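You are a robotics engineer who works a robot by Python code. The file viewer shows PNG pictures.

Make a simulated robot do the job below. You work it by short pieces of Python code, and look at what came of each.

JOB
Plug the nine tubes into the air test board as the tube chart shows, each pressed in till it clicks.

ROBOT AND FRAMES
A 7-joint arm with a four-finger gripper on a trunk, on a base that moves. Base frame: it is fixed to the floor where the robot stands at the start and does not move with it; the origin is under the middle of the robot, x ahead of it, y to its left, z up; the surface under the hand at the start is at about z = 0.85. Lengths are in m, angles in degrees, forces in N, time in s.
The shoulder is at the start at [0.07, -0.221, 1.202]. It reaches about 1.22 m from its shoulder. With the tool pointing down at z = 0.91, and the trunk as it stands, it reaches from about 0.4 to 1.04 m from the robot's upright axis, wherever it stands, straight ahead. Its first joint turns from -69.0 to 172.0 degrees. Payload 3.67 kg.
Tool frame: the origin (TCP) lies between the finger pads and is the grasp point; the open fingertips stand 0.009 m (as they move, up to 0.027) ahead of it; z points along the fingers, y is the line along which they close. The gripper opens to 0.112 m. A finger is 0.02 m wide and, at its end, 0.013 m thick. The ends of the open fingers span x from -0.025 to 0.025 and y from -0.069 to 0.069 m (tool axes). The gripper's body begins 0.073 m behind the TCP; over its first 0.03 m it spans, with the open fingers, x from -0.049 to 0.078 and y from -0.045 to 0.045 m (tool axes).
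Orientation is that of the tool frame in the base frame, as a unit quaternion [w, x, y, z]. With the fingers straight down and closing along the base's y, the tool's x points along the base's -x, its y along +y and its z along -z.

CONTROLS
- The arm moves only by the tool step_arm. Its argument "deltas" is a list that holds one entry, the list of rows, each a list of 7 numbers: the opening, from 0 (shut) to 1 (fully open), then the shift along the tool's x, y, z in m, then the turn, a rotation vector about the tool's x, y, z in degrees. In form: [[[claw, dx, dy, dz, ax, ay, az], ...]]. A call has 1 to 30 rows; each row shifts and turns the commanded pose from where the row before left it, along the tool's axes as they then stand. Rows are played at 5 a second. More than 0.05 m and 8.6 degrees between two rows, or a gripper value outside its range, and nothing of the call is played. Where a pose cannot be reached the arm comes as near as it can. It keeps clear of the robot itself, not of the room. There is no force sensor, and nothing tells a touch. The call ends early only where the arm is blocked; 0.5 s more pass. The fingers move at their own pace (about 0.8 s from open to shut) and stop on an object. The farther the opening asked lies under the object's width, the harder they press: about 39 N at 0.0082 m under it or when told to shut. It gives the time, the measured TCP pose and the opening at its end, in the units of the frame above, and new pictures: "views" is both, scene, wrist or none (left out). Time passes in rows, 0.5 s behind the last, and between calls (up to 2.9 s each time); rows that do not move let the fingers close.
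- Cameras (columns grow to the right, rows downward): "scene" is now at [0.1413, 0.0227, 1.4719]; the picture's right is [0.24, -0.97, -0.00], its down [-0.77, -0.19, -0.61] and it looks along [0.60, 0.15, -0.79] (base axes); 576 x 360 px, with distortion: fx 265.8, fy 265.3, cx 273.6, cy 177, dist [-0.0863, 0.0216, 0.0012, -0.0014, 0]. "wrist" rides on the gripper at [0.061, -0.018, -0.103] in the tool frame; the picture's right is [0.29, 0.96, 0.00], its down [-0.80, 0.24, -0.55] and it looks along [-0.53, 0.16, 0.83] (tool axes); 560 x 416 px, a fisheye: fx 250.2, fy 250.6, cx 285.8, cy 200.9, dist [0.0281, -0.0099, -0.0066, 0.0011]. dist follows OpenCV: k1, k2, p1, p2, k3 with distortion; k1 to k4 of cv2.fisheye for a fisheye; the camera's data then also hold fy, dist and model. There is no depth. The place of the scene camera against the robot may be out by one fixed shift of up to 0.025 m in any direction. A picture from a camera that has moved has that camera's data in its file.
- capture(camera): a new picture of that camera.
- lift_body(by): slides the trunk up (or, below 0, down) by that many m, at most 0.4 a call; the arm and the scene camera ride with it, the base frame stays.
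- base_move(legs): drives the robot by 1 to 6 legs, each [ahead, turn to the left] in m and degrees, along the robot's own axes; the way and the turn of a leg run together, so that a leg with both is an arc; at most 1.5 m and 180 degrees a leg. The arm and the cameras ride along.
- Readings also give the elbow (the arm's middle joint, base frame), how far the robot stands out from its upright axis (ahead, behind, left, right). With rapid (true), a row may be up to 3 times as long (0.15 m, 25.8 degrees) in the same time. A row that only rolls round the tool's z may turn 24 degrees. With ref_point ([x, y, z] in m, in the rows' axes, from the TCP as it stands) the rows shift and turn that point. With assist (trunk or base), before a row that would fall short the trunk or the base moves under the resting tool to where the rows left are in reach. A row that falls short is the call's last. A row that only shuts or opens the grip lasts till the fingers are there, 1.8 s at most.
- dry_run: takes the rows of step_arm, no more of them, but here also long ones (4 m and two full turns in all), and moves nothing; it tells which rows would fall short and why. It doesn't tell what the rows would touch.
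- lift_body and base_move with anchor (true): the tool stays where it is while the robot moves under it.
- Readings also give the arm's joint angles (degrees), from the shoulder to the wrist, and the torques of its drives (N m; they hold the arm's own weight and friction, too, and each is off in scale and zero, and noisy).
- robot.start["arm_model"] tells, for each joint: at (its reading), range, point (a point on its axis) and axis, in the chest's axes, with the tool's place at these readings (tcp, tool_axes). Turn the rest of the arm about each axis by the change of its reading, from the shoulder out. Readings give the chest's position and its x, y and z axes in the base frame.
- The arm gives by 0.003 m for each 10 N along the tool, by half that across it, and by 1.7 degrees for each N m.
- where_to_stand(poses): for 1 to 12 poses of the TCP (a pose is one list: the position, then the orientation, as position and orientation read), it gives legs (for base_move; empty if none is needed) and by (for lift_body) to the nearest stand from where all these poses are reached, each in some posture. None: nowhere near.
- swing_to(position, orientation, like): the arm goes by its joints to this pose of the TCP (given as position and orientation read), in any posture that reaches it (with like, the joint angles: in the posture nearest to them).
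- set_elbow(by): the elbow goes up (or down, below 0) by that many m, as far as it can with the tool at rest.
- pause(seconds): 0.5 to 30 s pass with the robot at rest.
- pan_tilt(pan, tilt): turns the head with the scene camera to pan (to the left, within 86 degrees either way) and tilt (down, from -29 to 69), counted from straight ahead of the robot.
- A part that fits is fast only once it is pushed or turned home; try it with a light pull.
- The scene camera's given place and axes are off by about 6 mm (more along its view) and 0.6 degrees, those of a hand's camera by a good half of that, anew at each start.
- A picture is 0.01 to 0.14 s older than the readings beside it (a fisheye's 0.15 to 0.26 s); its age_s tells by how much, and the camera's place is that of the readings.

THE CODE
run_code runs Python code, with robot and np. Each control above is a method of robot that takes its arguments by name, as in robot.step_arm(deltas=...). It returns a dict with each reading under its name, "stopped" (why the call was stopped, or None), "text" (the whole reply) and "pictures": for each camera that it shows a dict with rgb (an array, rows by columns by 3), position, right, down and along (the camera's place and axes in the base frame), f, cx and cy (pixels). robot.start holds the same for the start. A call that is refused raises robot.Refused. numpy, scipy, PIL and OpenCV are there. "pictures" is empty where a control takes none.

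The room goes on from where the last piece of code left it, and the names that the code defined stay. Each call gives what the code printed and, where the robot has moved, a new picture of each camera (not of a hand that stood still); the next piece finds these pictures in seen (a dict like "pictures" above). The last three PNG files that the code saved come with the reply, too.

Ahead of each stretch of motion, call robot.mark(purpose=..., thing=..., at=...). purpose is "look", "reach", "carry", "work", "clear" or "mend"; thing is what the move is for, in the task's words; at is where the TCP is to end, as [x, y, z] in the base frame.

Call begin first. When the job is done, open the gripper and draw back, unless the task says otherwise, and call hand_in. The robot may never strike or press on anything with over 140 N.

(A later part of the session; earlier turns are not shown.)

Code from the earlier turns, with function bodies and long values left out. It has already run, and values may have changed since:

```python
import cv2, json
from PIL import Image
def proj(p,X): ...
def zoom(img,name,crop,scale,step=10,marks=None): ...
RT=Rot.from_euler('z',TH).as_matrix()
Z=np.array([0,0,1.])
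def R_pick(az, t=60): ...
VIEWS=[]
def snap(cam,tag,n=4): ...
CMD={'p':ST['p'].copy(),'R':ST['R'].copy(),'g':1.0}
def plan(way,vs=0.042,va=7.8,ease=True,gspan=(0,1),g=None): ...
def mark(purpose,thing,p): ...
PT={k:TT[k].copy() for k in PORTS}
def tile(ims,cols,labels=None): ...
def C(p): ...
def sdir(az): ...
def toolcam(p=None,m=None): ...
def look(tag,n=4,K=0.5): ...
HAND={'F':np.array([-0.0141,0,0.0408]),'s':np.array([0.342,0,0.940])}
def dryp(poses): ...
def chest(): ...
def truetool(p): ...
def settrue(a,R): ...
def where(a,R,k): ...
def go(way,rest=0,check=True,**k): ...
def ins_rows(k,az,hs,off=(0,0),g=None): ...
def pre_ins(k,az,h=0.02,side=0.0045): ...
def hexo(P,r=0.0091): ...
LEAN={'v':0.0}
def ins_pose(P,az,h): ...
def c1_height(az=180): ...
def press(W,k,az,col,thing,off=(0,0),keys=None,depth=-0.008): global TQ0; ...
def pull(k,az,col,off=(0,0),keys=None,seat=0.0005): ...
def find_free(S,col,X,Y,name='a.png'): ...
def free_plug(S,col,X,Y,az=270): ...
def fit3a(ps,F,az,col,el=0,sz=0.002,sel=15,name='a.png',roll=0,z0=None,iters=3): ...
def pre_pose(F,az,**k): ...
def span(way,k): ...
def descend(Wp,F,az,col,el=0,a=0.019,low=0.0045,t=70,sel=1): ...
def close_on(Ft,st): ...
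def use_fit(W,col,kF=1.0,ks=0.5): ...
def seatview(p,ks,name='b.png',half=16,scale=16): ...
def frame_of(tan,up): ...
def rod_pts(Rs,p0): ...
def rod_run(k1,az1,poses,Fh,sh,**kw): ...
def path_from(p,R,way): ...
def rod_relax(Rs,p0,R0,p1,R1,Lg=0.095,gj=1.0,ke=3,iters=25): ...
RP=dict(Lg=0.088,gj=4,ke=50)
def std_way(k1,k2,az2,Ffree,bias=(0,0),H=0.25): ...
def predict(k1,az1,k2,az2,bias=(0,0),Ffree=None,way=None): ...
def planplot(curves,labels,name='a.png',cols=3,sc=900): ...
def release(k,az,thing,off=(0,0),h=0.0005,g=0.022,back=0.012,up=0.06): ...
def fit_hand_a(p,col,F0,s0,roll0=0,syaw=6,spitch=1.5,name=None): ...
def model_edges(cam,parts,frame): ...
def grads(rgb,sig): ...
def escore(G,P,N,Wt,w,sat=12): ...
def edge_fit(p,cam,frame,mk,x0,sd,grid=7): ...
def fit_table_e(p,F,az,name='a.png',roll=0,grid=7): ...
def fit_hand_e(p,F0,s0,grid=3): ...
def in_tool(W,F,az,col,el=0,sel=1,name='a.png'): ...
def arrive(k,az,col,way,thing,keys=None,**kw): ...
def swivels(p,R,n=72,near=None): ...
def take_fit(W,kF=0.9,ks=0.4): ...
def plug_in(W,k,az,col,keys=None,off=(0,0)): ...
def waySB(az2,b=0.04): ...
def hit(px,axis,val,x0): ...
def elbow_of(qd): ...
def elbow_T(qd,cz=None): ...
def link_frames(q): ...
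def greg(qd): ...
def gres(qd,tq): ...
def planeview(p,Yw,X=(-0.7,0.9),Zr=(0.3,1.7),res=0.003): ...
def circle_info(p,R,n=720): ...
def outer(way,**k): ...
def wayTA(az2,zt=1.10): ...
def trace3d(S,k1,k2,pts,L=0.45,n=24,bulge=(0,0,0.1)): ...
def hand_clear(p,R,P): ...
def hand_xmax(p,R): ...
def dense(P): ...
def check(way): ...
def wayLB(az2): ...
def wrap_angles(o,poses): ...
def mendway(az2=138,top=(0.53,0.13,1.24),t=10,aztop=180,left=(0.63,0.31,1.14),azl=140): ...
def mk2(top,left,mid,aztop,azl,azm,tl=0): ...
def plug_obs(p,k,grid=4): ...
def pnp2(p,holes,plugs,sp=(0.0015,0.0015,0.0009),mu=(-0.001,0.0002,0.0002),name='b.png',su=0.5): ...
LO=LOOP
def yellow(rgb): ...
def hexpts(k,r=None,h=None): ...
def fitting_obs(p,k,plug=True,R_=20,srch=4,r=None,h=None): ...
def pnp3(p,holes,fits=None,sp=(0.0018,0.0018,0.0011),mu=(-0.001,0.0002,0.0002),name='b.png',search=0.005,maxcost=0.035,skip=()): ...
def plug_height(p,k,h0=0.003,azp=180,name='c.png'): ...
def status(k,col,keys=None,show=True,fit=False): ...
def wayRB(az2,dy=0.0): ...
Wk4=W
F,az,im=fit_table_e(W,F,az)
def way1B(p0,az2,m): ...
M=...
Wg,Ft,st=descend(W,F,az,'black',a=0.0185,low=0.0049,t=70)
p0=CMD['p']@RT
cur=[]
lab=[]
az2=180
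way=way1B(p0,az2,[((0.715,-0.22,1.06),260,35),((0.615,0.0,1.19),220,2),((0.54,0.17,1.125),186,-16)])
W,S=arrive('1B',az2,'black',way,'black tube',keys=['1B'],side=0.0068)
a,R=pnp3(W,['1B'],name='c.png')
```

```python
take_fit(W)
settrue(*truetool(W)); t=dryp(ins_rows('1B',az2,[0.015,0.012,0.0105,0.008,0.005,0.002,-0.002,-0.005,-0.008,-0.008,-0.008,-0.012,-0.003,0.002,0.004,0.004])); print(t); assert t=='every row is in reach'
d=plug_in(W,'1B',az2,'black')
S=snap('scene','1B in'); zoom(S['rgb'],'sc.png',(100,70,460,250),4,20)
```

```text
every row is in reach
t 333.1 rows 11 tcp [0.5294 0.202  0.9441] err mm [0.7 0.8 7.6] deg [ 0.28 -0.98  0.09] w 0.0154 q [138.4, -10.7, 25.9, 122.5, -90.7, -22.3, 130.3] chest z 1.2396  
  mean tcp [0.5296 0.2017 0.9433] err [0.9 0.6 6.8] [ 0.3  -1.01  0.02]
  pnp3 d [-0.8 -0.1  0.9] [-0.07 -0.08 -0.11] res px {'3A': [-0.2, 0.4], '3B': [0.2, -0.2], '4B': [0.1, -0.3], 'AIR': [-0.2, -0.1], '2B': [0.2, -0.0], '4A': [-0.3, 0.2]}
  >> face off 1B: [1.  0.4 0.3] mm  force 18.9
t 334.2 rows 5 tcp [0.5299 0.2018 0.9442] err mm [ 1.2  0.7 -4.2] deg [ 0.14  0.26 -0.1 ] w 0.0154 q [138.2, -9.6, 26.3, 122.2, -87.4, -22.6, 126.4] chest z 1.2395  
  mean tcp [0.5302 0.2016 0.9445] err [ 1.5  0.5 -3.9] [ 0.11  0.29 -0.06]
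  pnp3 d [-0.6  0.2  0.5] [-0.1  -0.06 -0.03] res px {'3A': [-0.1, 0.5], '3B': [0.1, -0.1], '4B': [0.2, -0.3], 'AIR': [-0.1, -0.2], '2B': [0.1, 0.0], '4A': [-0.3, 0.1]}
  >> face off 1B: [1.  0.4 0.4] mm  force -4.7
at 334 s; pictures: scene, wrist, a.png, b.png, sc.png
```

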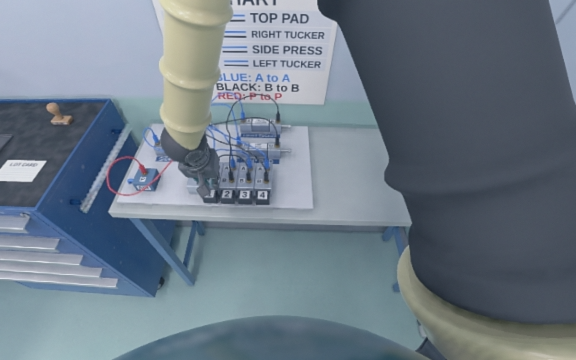

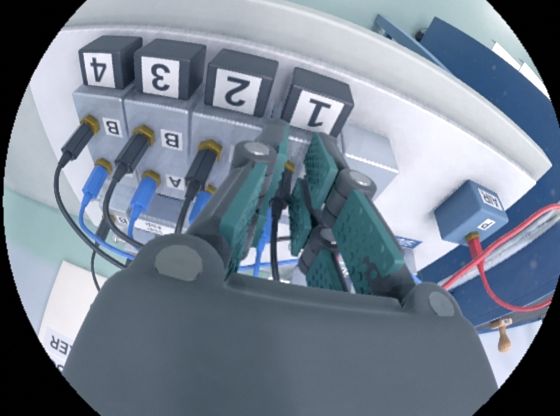

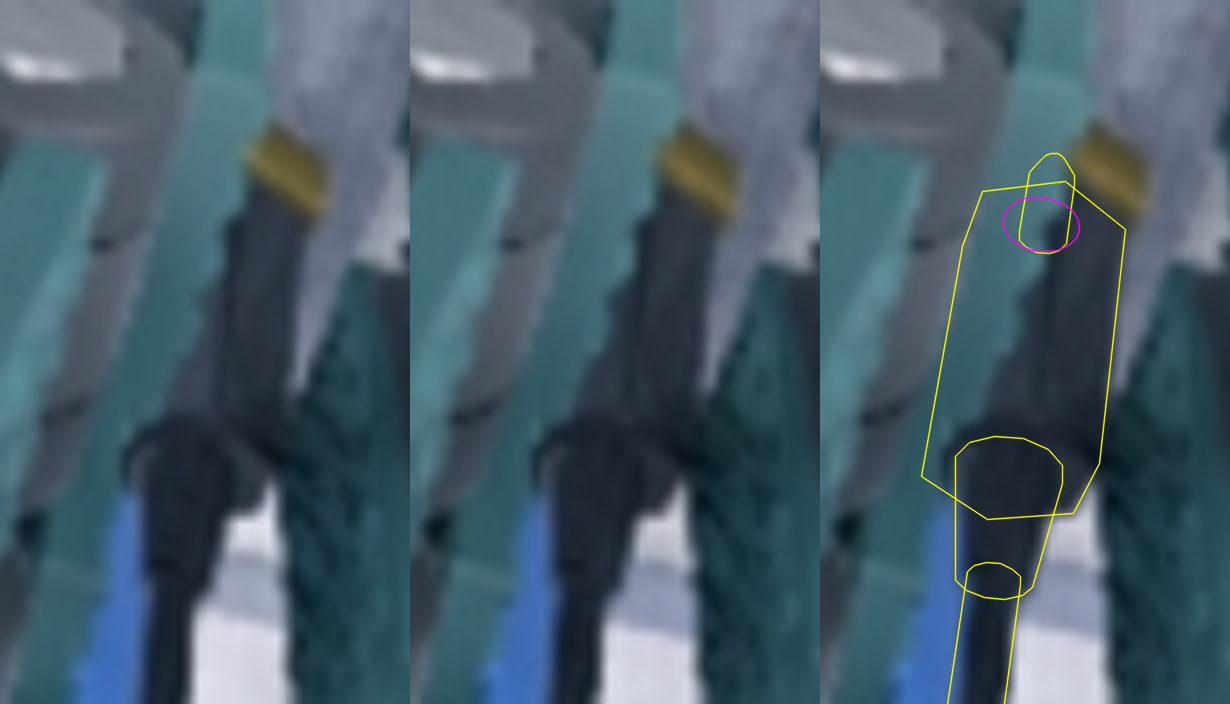

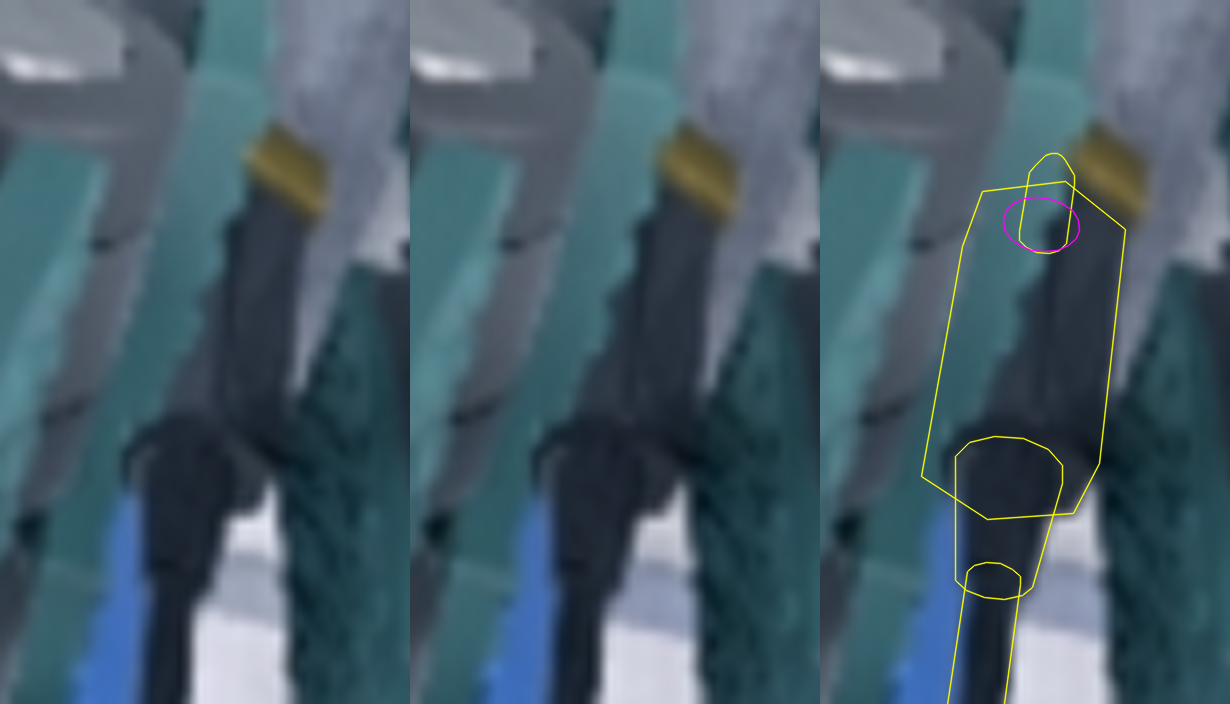

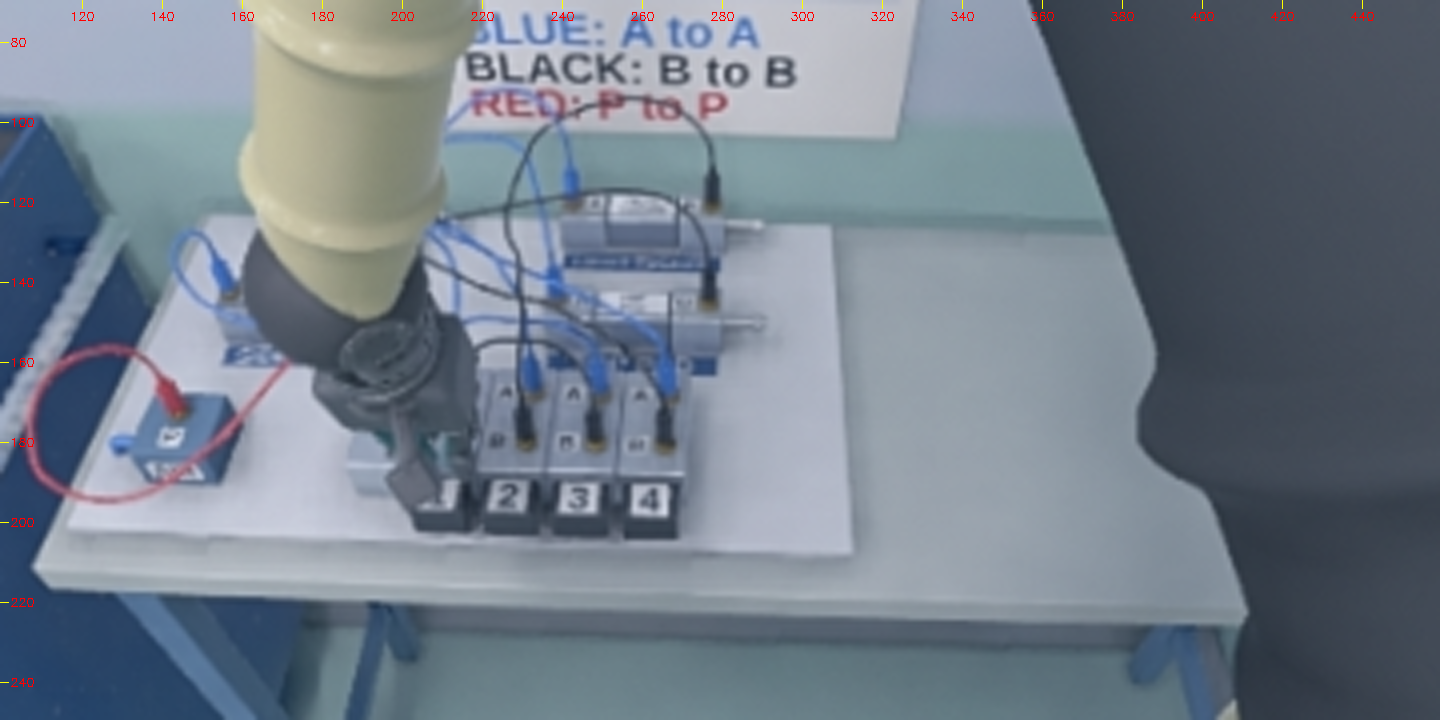

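```python
print([(i,v['tag'],v['w']) for i,v in enumerate(VIEWS) if v['cam']=='wrist' and v['w']>0.03])
v0=[v for v in VIEWS if v['cam']=='wrist' and v['w']>0.09]
Wl=[v for v in VIEWS if v['cam']=='wrist'][-1]
tc=toolcam(Wl); ims=[]
cands=[((0.46,0.20,1.01),180,-20),((0.46,0.24,1.0),180,-35),((0.48,0.27,1.01),170,-32),((0.47,0.16,1.0),190,-35),((0.44,0.22,0.99),180,-45),((0.47,0.30,1.0),165,-38)]
a_,R_=ins_pose(PT['1B'],180,0.0005); w0t=(a_-0.06*R_[:,2]+0.012*sdir(180),R_)
for p,azc,t in cands:
    R=R_pick(azc,t); im=(v0[0] if v0 else Wl)['rgb'].copy()
    for k in PT:
        uv=proj(tc,R.T@(PT[k]-np.array(p)))[0]; cv2.circle(im,tuple(uv.round().astype(int).tolist()),3,(255,0,0),-1); cv2.putText(im,k,(int(uv[0])+4,int(uv[1])-3),0,0.4,(255,255,0),1)
    cv2.putText(im,str((p,azc,t)),(100,400),0,0.6,(255,255,255),1); ims.append(im)
    print(p,azc,t,dryp(plan([w0t,(np.array(p),R)]))[:120])
Image.fromarray(tile(ims,3)).save('a.png')
```

```text
[(0, 'start', 0.1122), (3, 'turned', 0.1122), (5, 'lifted', 0.1122), (6, 'way1', 0.0832), (7, 'way2', 0.0556)]
(0.46, 0.2, 1.01) 180 -20 every row is in reach
(0.46, 0.24, 1.0) 180 -35 every row is in reach
(0.48, 0.27, 1.01) 170 -32 every row is in reach
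(0.47, 0.16, 1.0) 190 -35 every row is in reach
(0.44, 0.22, 0.99) 180 -45 every row is in reach
(0.47, 0.3, 1.0) 165 -38 every row is in reach
at 334 s; pictures: scene, wrist, a.png
```

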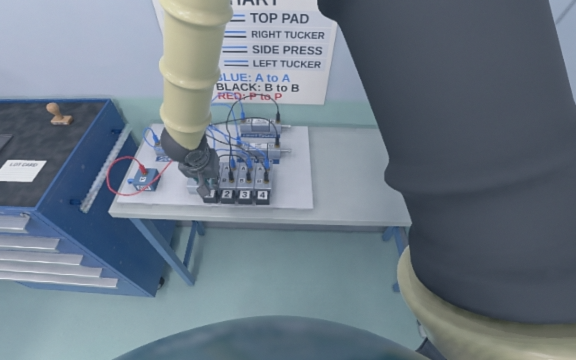

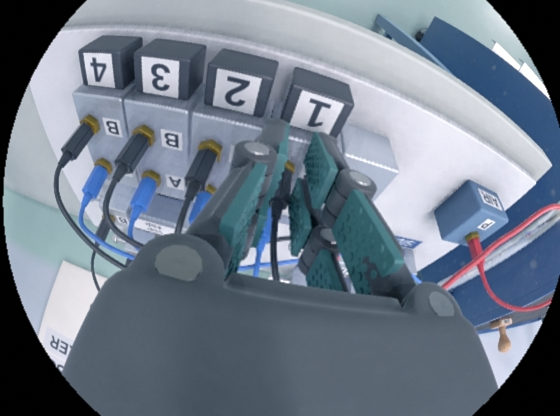

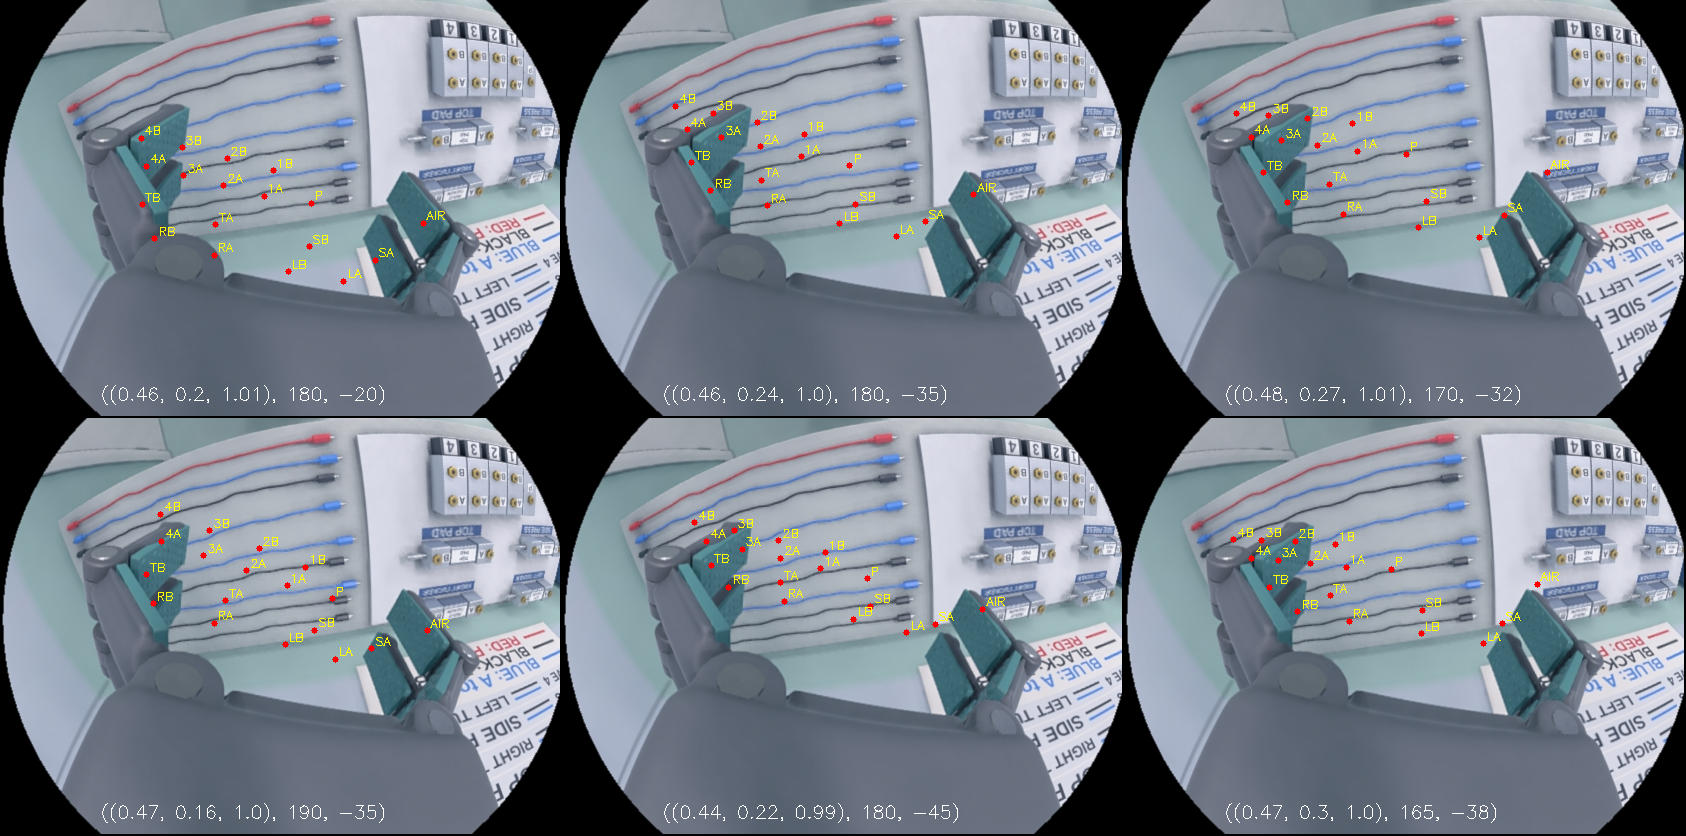

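```python
pe=np.array([0.45,0.29,1.035]); Re=R_pick(177,-34)
t=dryp(plan([w0t,(pe,Re)])); print(t); assert t=='every row is in reach'
w0=release('1B',180,'black tube',h=0.0005,back=0.012,up=0.06)
mark('clear','black tube',pe)
go([w0,(pe,Re)],rest=2,g=1.0,gspan=(0.45,1.0),vs=0.036)
Wf=look('final',K=0,n=12); Sf=snap('scene','final',12)
a,R=pnp3(Wf,[],name=None)
Image.fromarray(cv2.resize(Wf['rgb'][40:300,40:460],None,fx=4,fy=4,interpolation=cv2.INTER_CUBIC)[::-1,::-1].copy()).save('b.png')
zoom(Sf['rgb'],'sc.png',(100,70,330,220),7,20)
```

```text
every row is in reach
t 335.3 rows 1 tcp [0.5293 0.2009 0.9446] err mm [ 0.6 -0.2 -0.4] deg [ 0.13 -0.23 -0.08] w 0.0215 q [138.4, -10.2, 26.1, 122.3, -88.6, -22.3, 127.9] chest z 1.2396  
t 337.7 rows 8 tcp [0.4492 0.2899 1.0349] err mm [-0.8 -0.1 -0.1] deg [-0.09  0.09 -0.16] w 0.1115 q [142.4, -11.6, 46.3, 123.0, -88.9, -48.8, 140.7] chest z 1.2401  
  mean tcp [0.4508 0.2896 1.0341] err [ 0.8 -0.4 -0.9] [-0.14  0.07 -0.11]
  pnp3 d [-0.6 -0.5  0. ] [-0.12 -0.11  0.08] res px {'1A': [-0.2, 0.4], '1B': [0.1, 0.1], '3B': [-0.1, -0.4], '4B': [0.0, -0.4], 'P': [0.1, -0.0], 'AIR': [0.1, -0.8], '2B': [0.1, 0.0], 'SB': [-0.3, 0.6], '4A': [0.3, 0.7]}
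at 338 s; pictures: scene, wrist, b.png, sc.png
```

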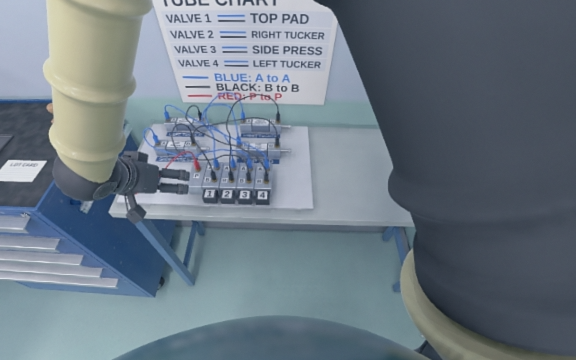

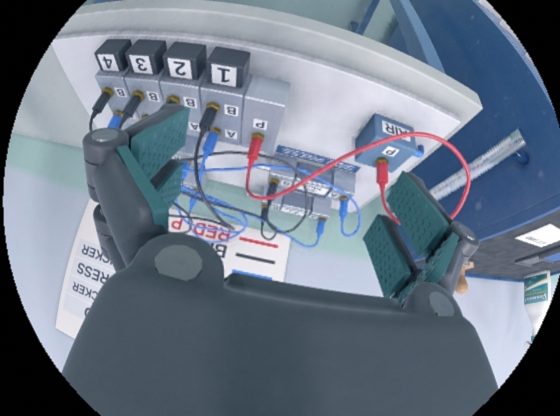

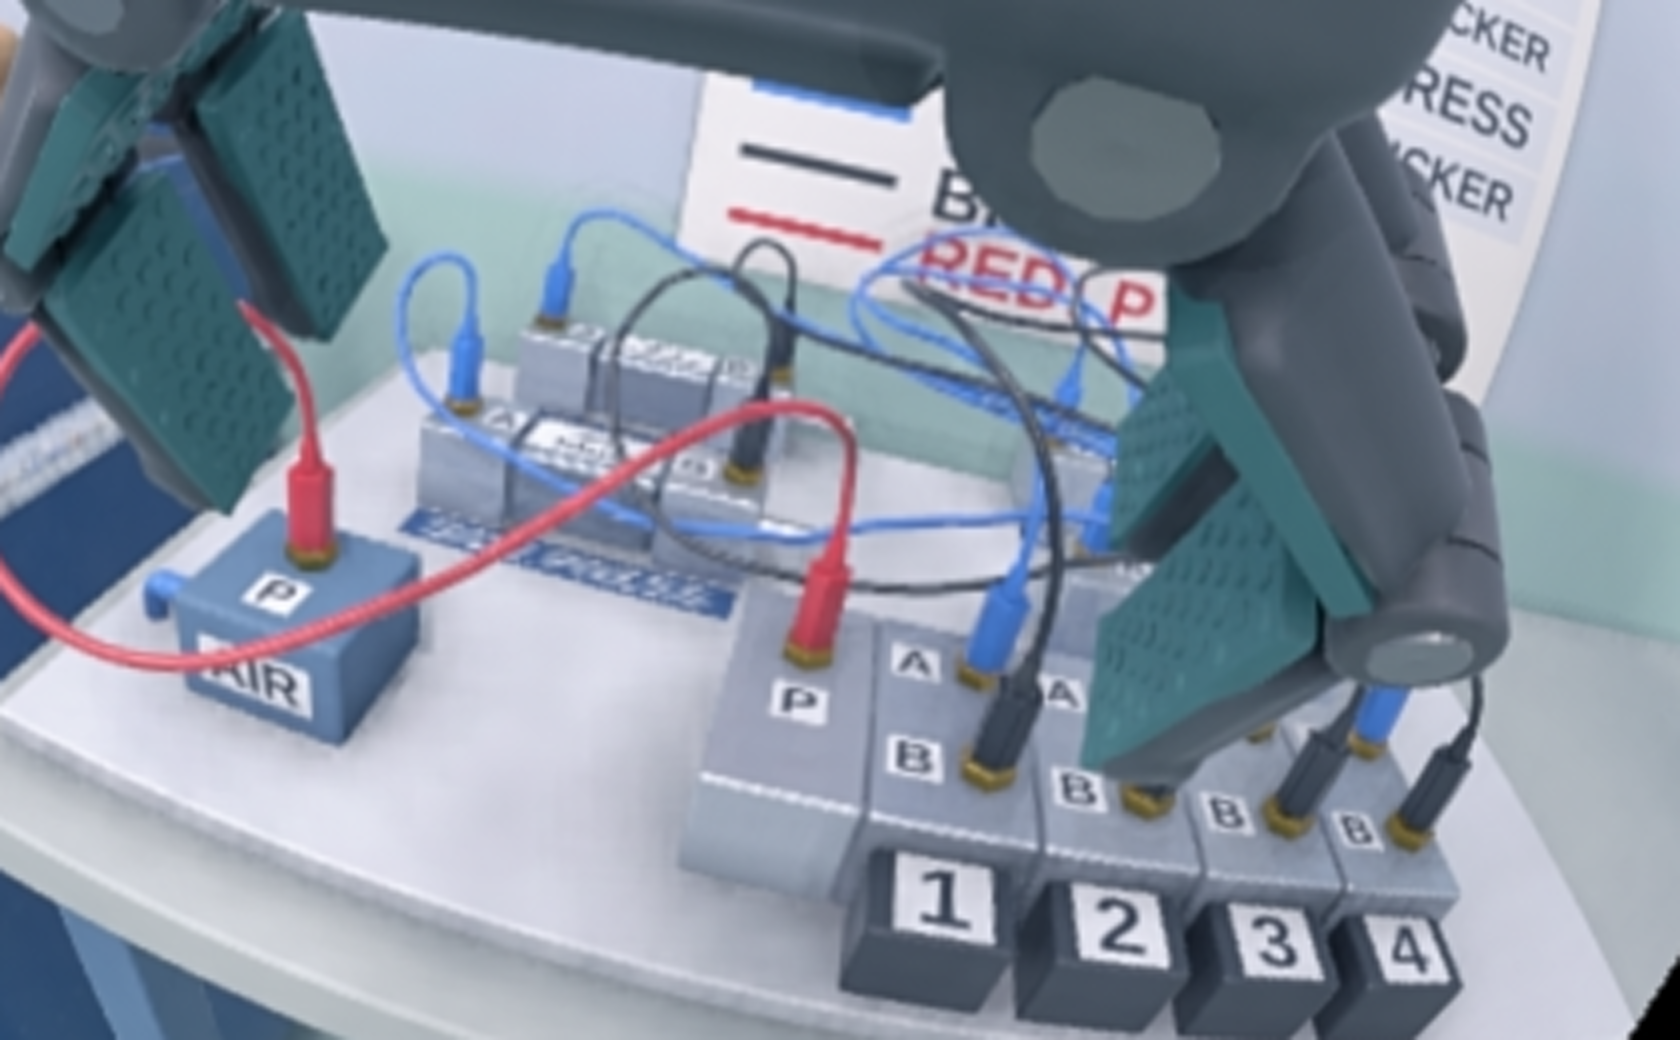

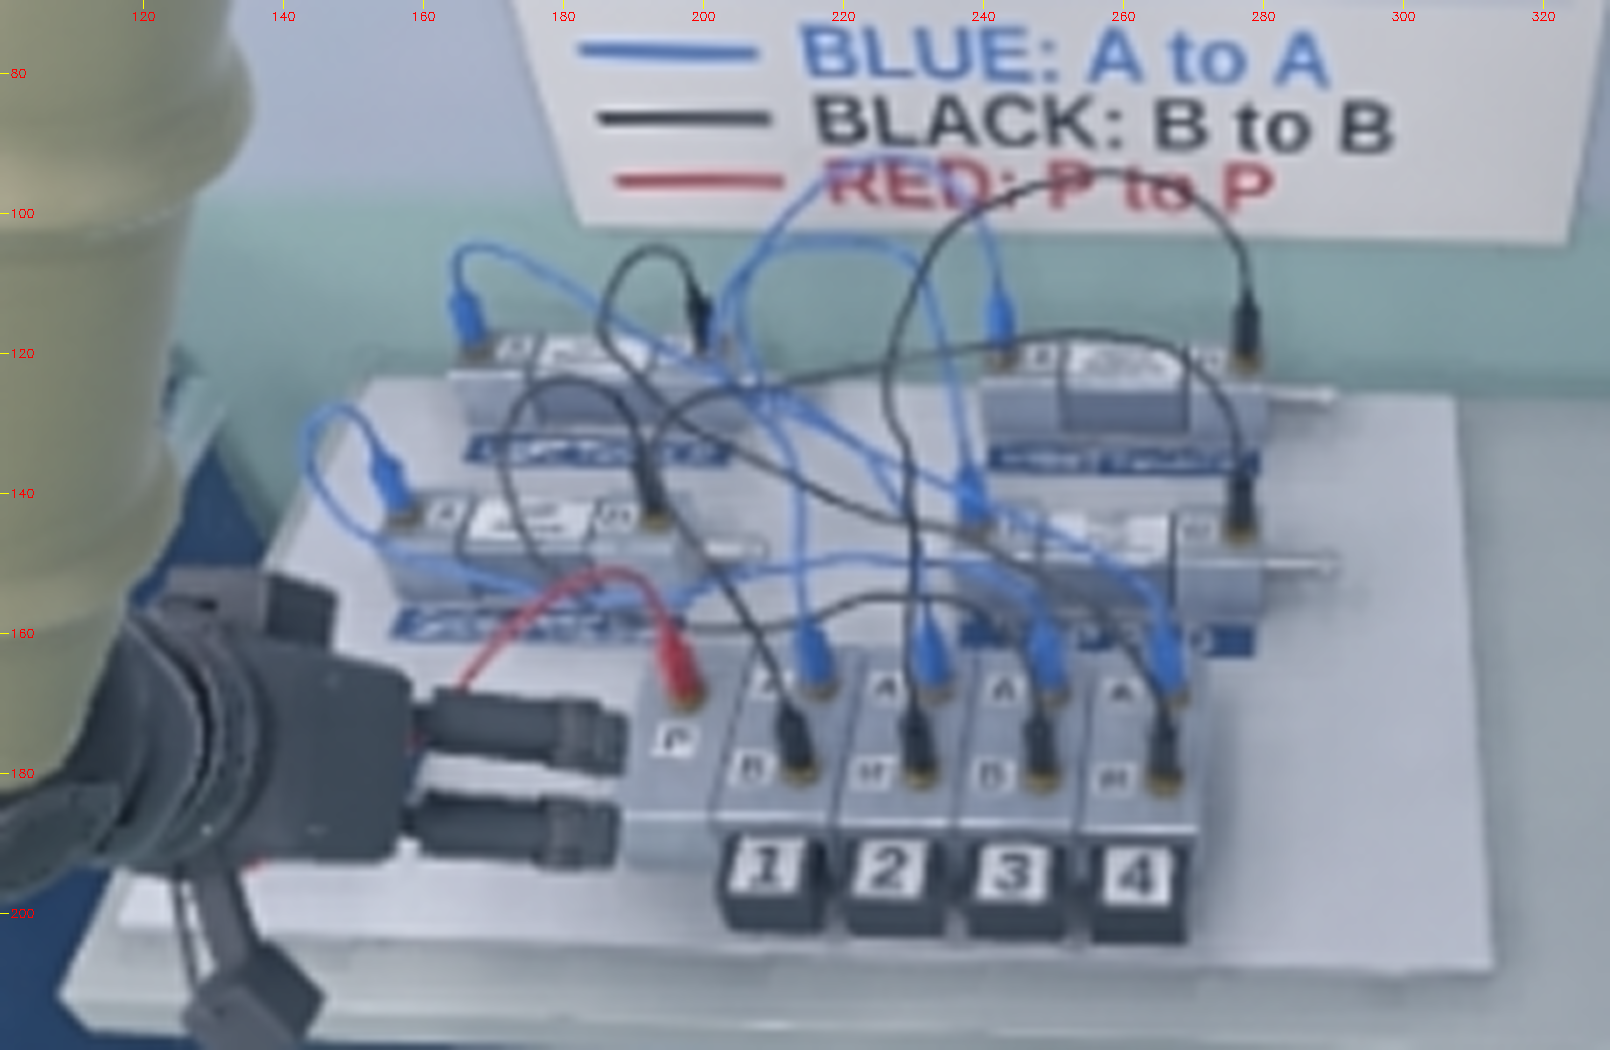

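```python
last=lambda tag:[v for v in VIEWS if v['tag']==tag and v['cam']=='wrist'][-1]
src={'AIR':Wf,'P':Wf,'1A':Wf,'1B':Wf,'3B':Wf,'4B':Wf,'4A':Wf,'SA':Wf,'SB':Wf,'LA':Wf,'LB':Wf,'2B':last('in 1B'),'3A':last('in 1B'),'TB':last('pre 1B'),'2A':last('pre TB'),'TA':last('pre TB'),'RA':Wk4,'RB':Wk4}
def rectview(p,k,half=0.028,n=280):
    cam=C(p); ctr=PT[k]+0.012*Z; v=ctr-cam['position']@RT; v/=np.linalg.norm(v); e1=np.cross(v,Z); e1/=np.linalg.norm(e1); e2=np.cross(v,e1)
    u=np.linspace(-half,half,n); U,V=np.meshgrid(u,u); P=ctr+U[...,None]*e1+V[...,None]*e2
    uv=proj(cam,P.reshape(-1,3)@RT.T).reshape(n,n,2).astype(np.float32); im=cv2.remap(p['rgb'],uv[...,0],uv[...,1],cv2.INTER_CUBIC)
    for h in (0.0,0.024):
        q=PT[k]+h*Z-ctr; y=int((q@e2/half+1)*n/2); cv2.line(im,(n//2-75,y),(n//2-55,y),(255,255,0),1); cv2.line(im,(n//2+55,y),(n//2+75,y),(255,255,0),1)
    cv2.putText(im,'%s (%.0f deg)'%(k,np.degrees(np.arcsin(-v[2]))),(4,18),0,0.55,(255,0,0),2); return im
Image.fromarray(tile([rectview(p,k) for k,p in src.items()],6)).save('a.png')
Image.fromarray(cv2.resize(Sf['rgb'],None,fx=2.4,fy=2.4,interpolation=cv2.INTER_CUBIC)).save('sc.png')
Image.fromarray(cv2.resize(VIEWS[9]['rgb'],None,fx=2.4,fy=2.4,interpolation=cv2.INTER_CUBIC)).save('b.png')
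```

```text
at 338 s; pictures: a.png, sc.png, b.png
```

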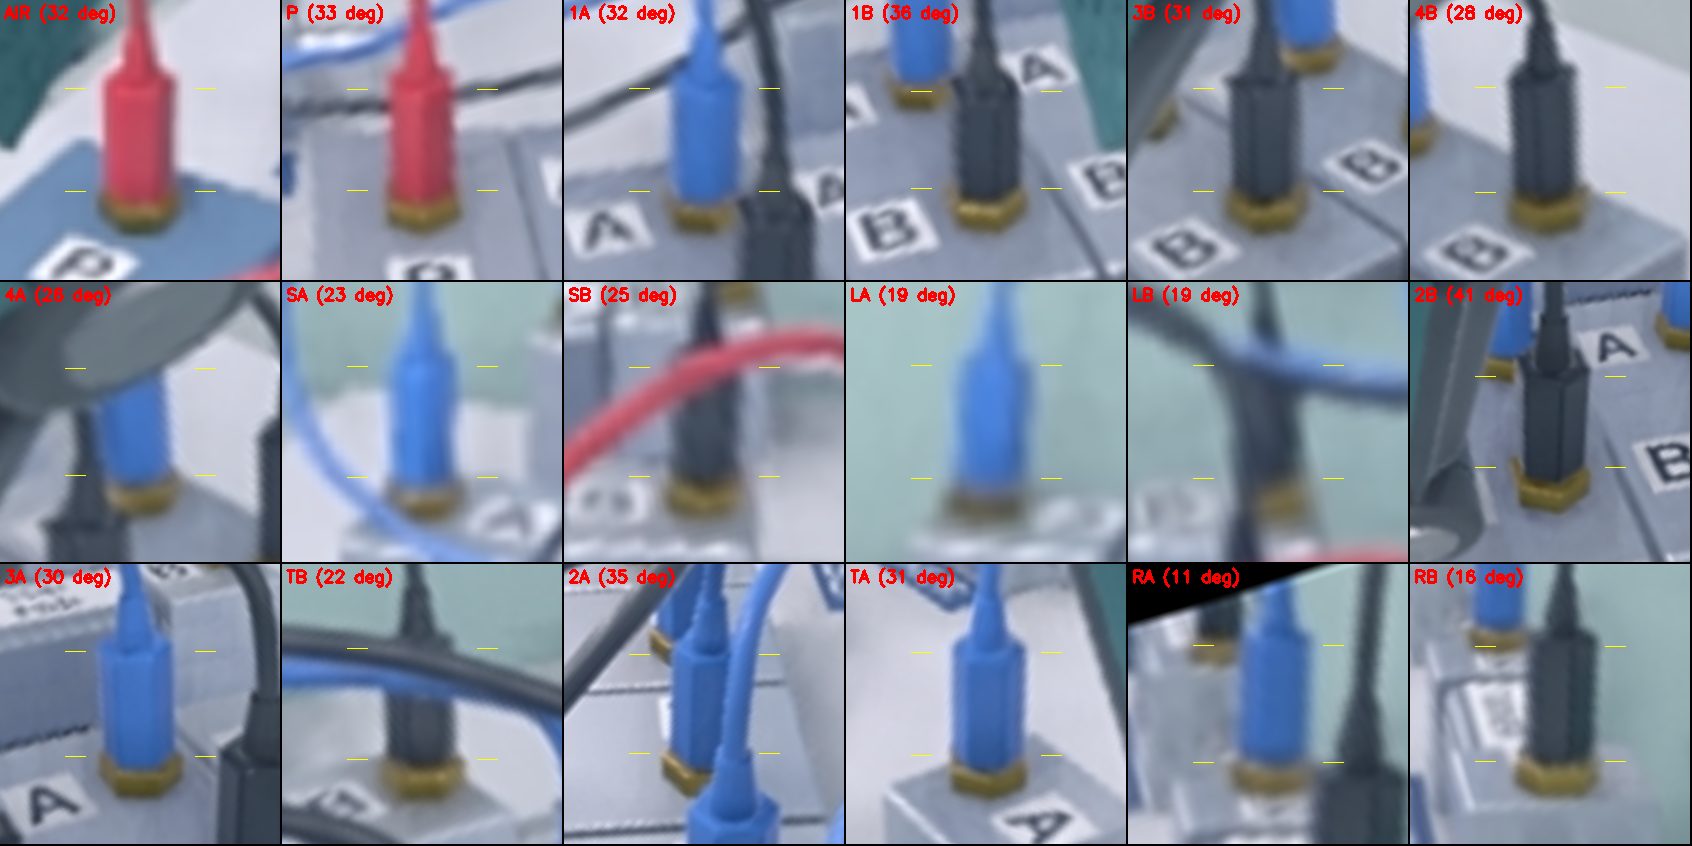

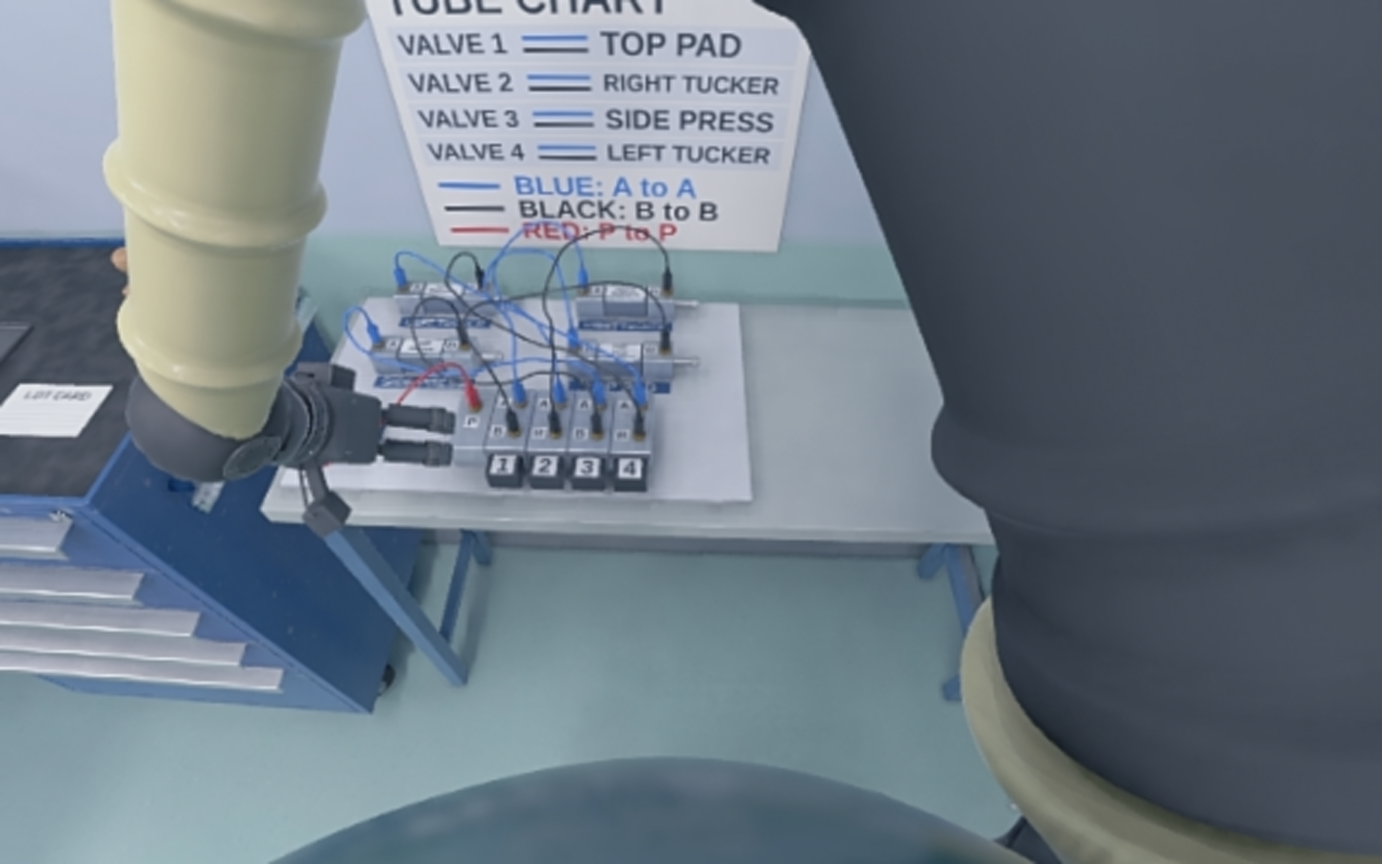

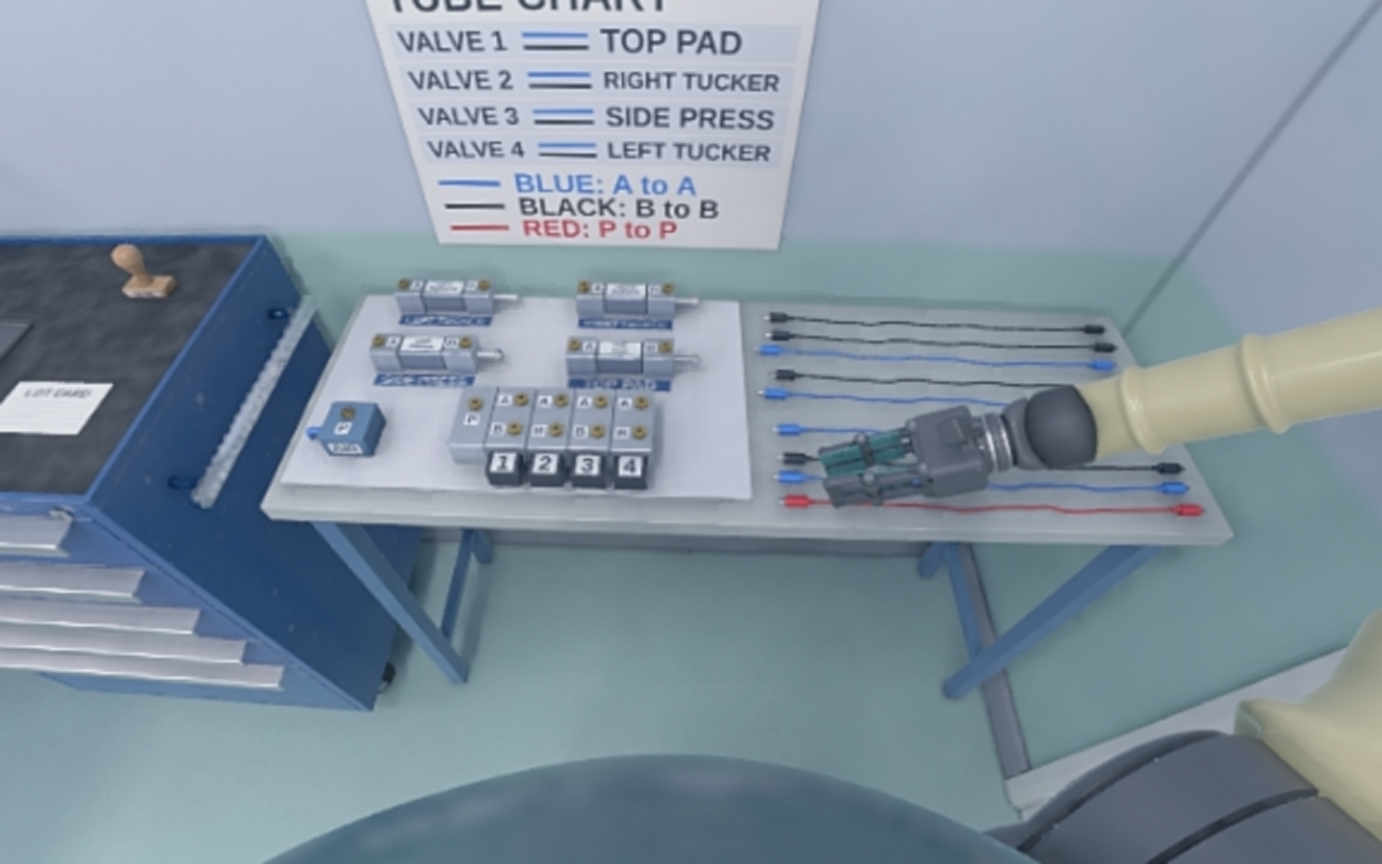

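```python
for v in (last('pre 1B'),last('in 1B'),Wf):
    print(v['tag'])
    for k in ('4B','3B'): plug_height(v,k,h0=0.001,name=None)
print('before the re-press'); plug_height(last('in 2B'),'4B',h0=0.004,name=None)
Image.fromarray(tile([rectview(v,k,0.022,360) for v in (last('in 2B'),last('pre 1B'),last('in 1B'),Wf) for k in ('4B',)]+[rectview(v,'3B',0.022,360) for v in (last('in 2B'),last('pre 1B'),last('in 1B'),Wf)],4)).save('a.png')
```

```text
pre 1B
    4B side,height mm [-0.9  0.1] roll,tilt [ 2.6 -1.3 -1.4] score 75.5
    3B side,height mm [0.2 2.9] roll,tilt [-1.7  0.9 -1.5] score 72.0
in 1B
    4B side,height mm [-0.4  2.2] roll,tilt [ 0.5 -2.2 -1.9] score 77.6
    3B side,height mm [0.3 2.2] roll,tilt [ 3.6 -0.1 -1.3] score 69.9
final
    4B side,height mm [-1.2  1.1] roll,tilt [ 1.8 -1.6 -0.9] score 83.8
    3B side,height mm [-0.6  1.2] roll,tilt [ 1.1 -2.1  0.9] score 73.9
before the re-press
    4B side,height mm [-0.9  4.7] roll,tilt [-2.  -2.2 -4.1] score 75.8
at 338 s; pictures: a.png
```

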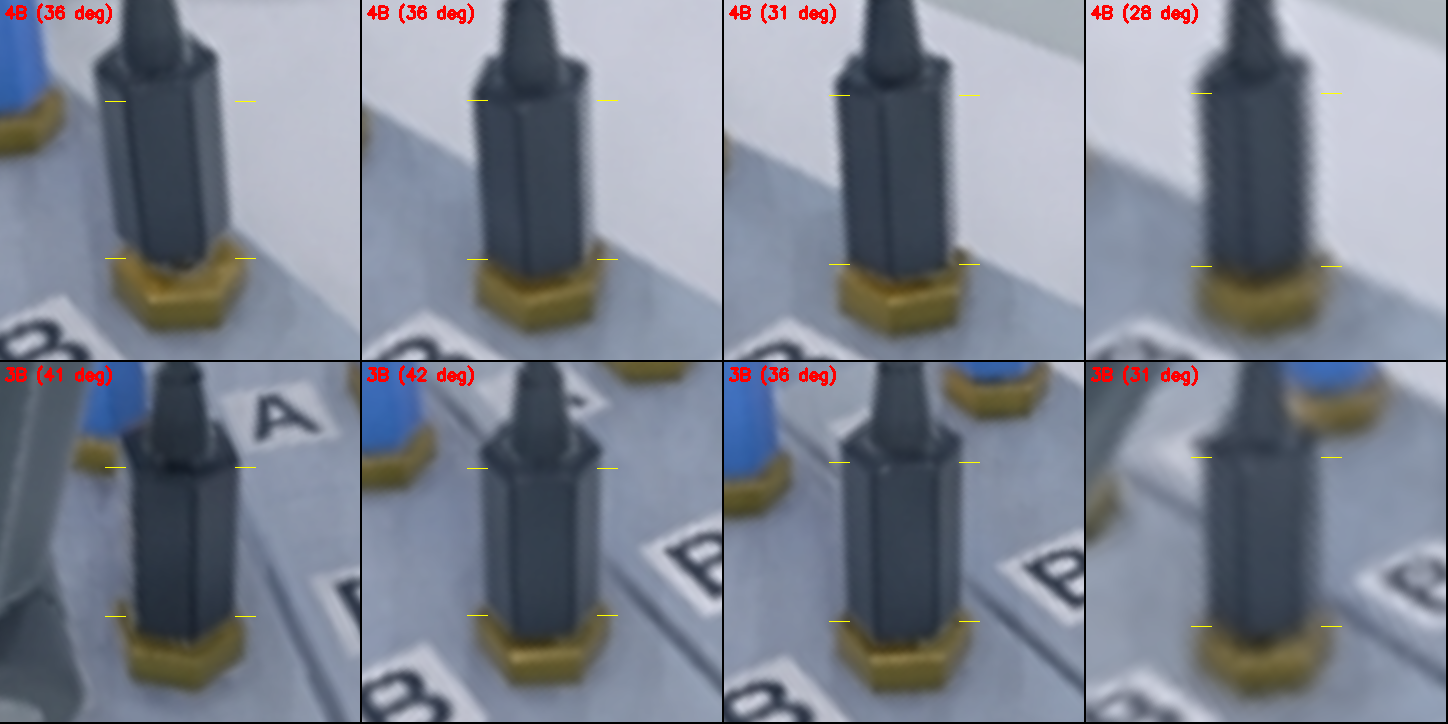

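Request:
hand_in()

```text
Handed in.
```

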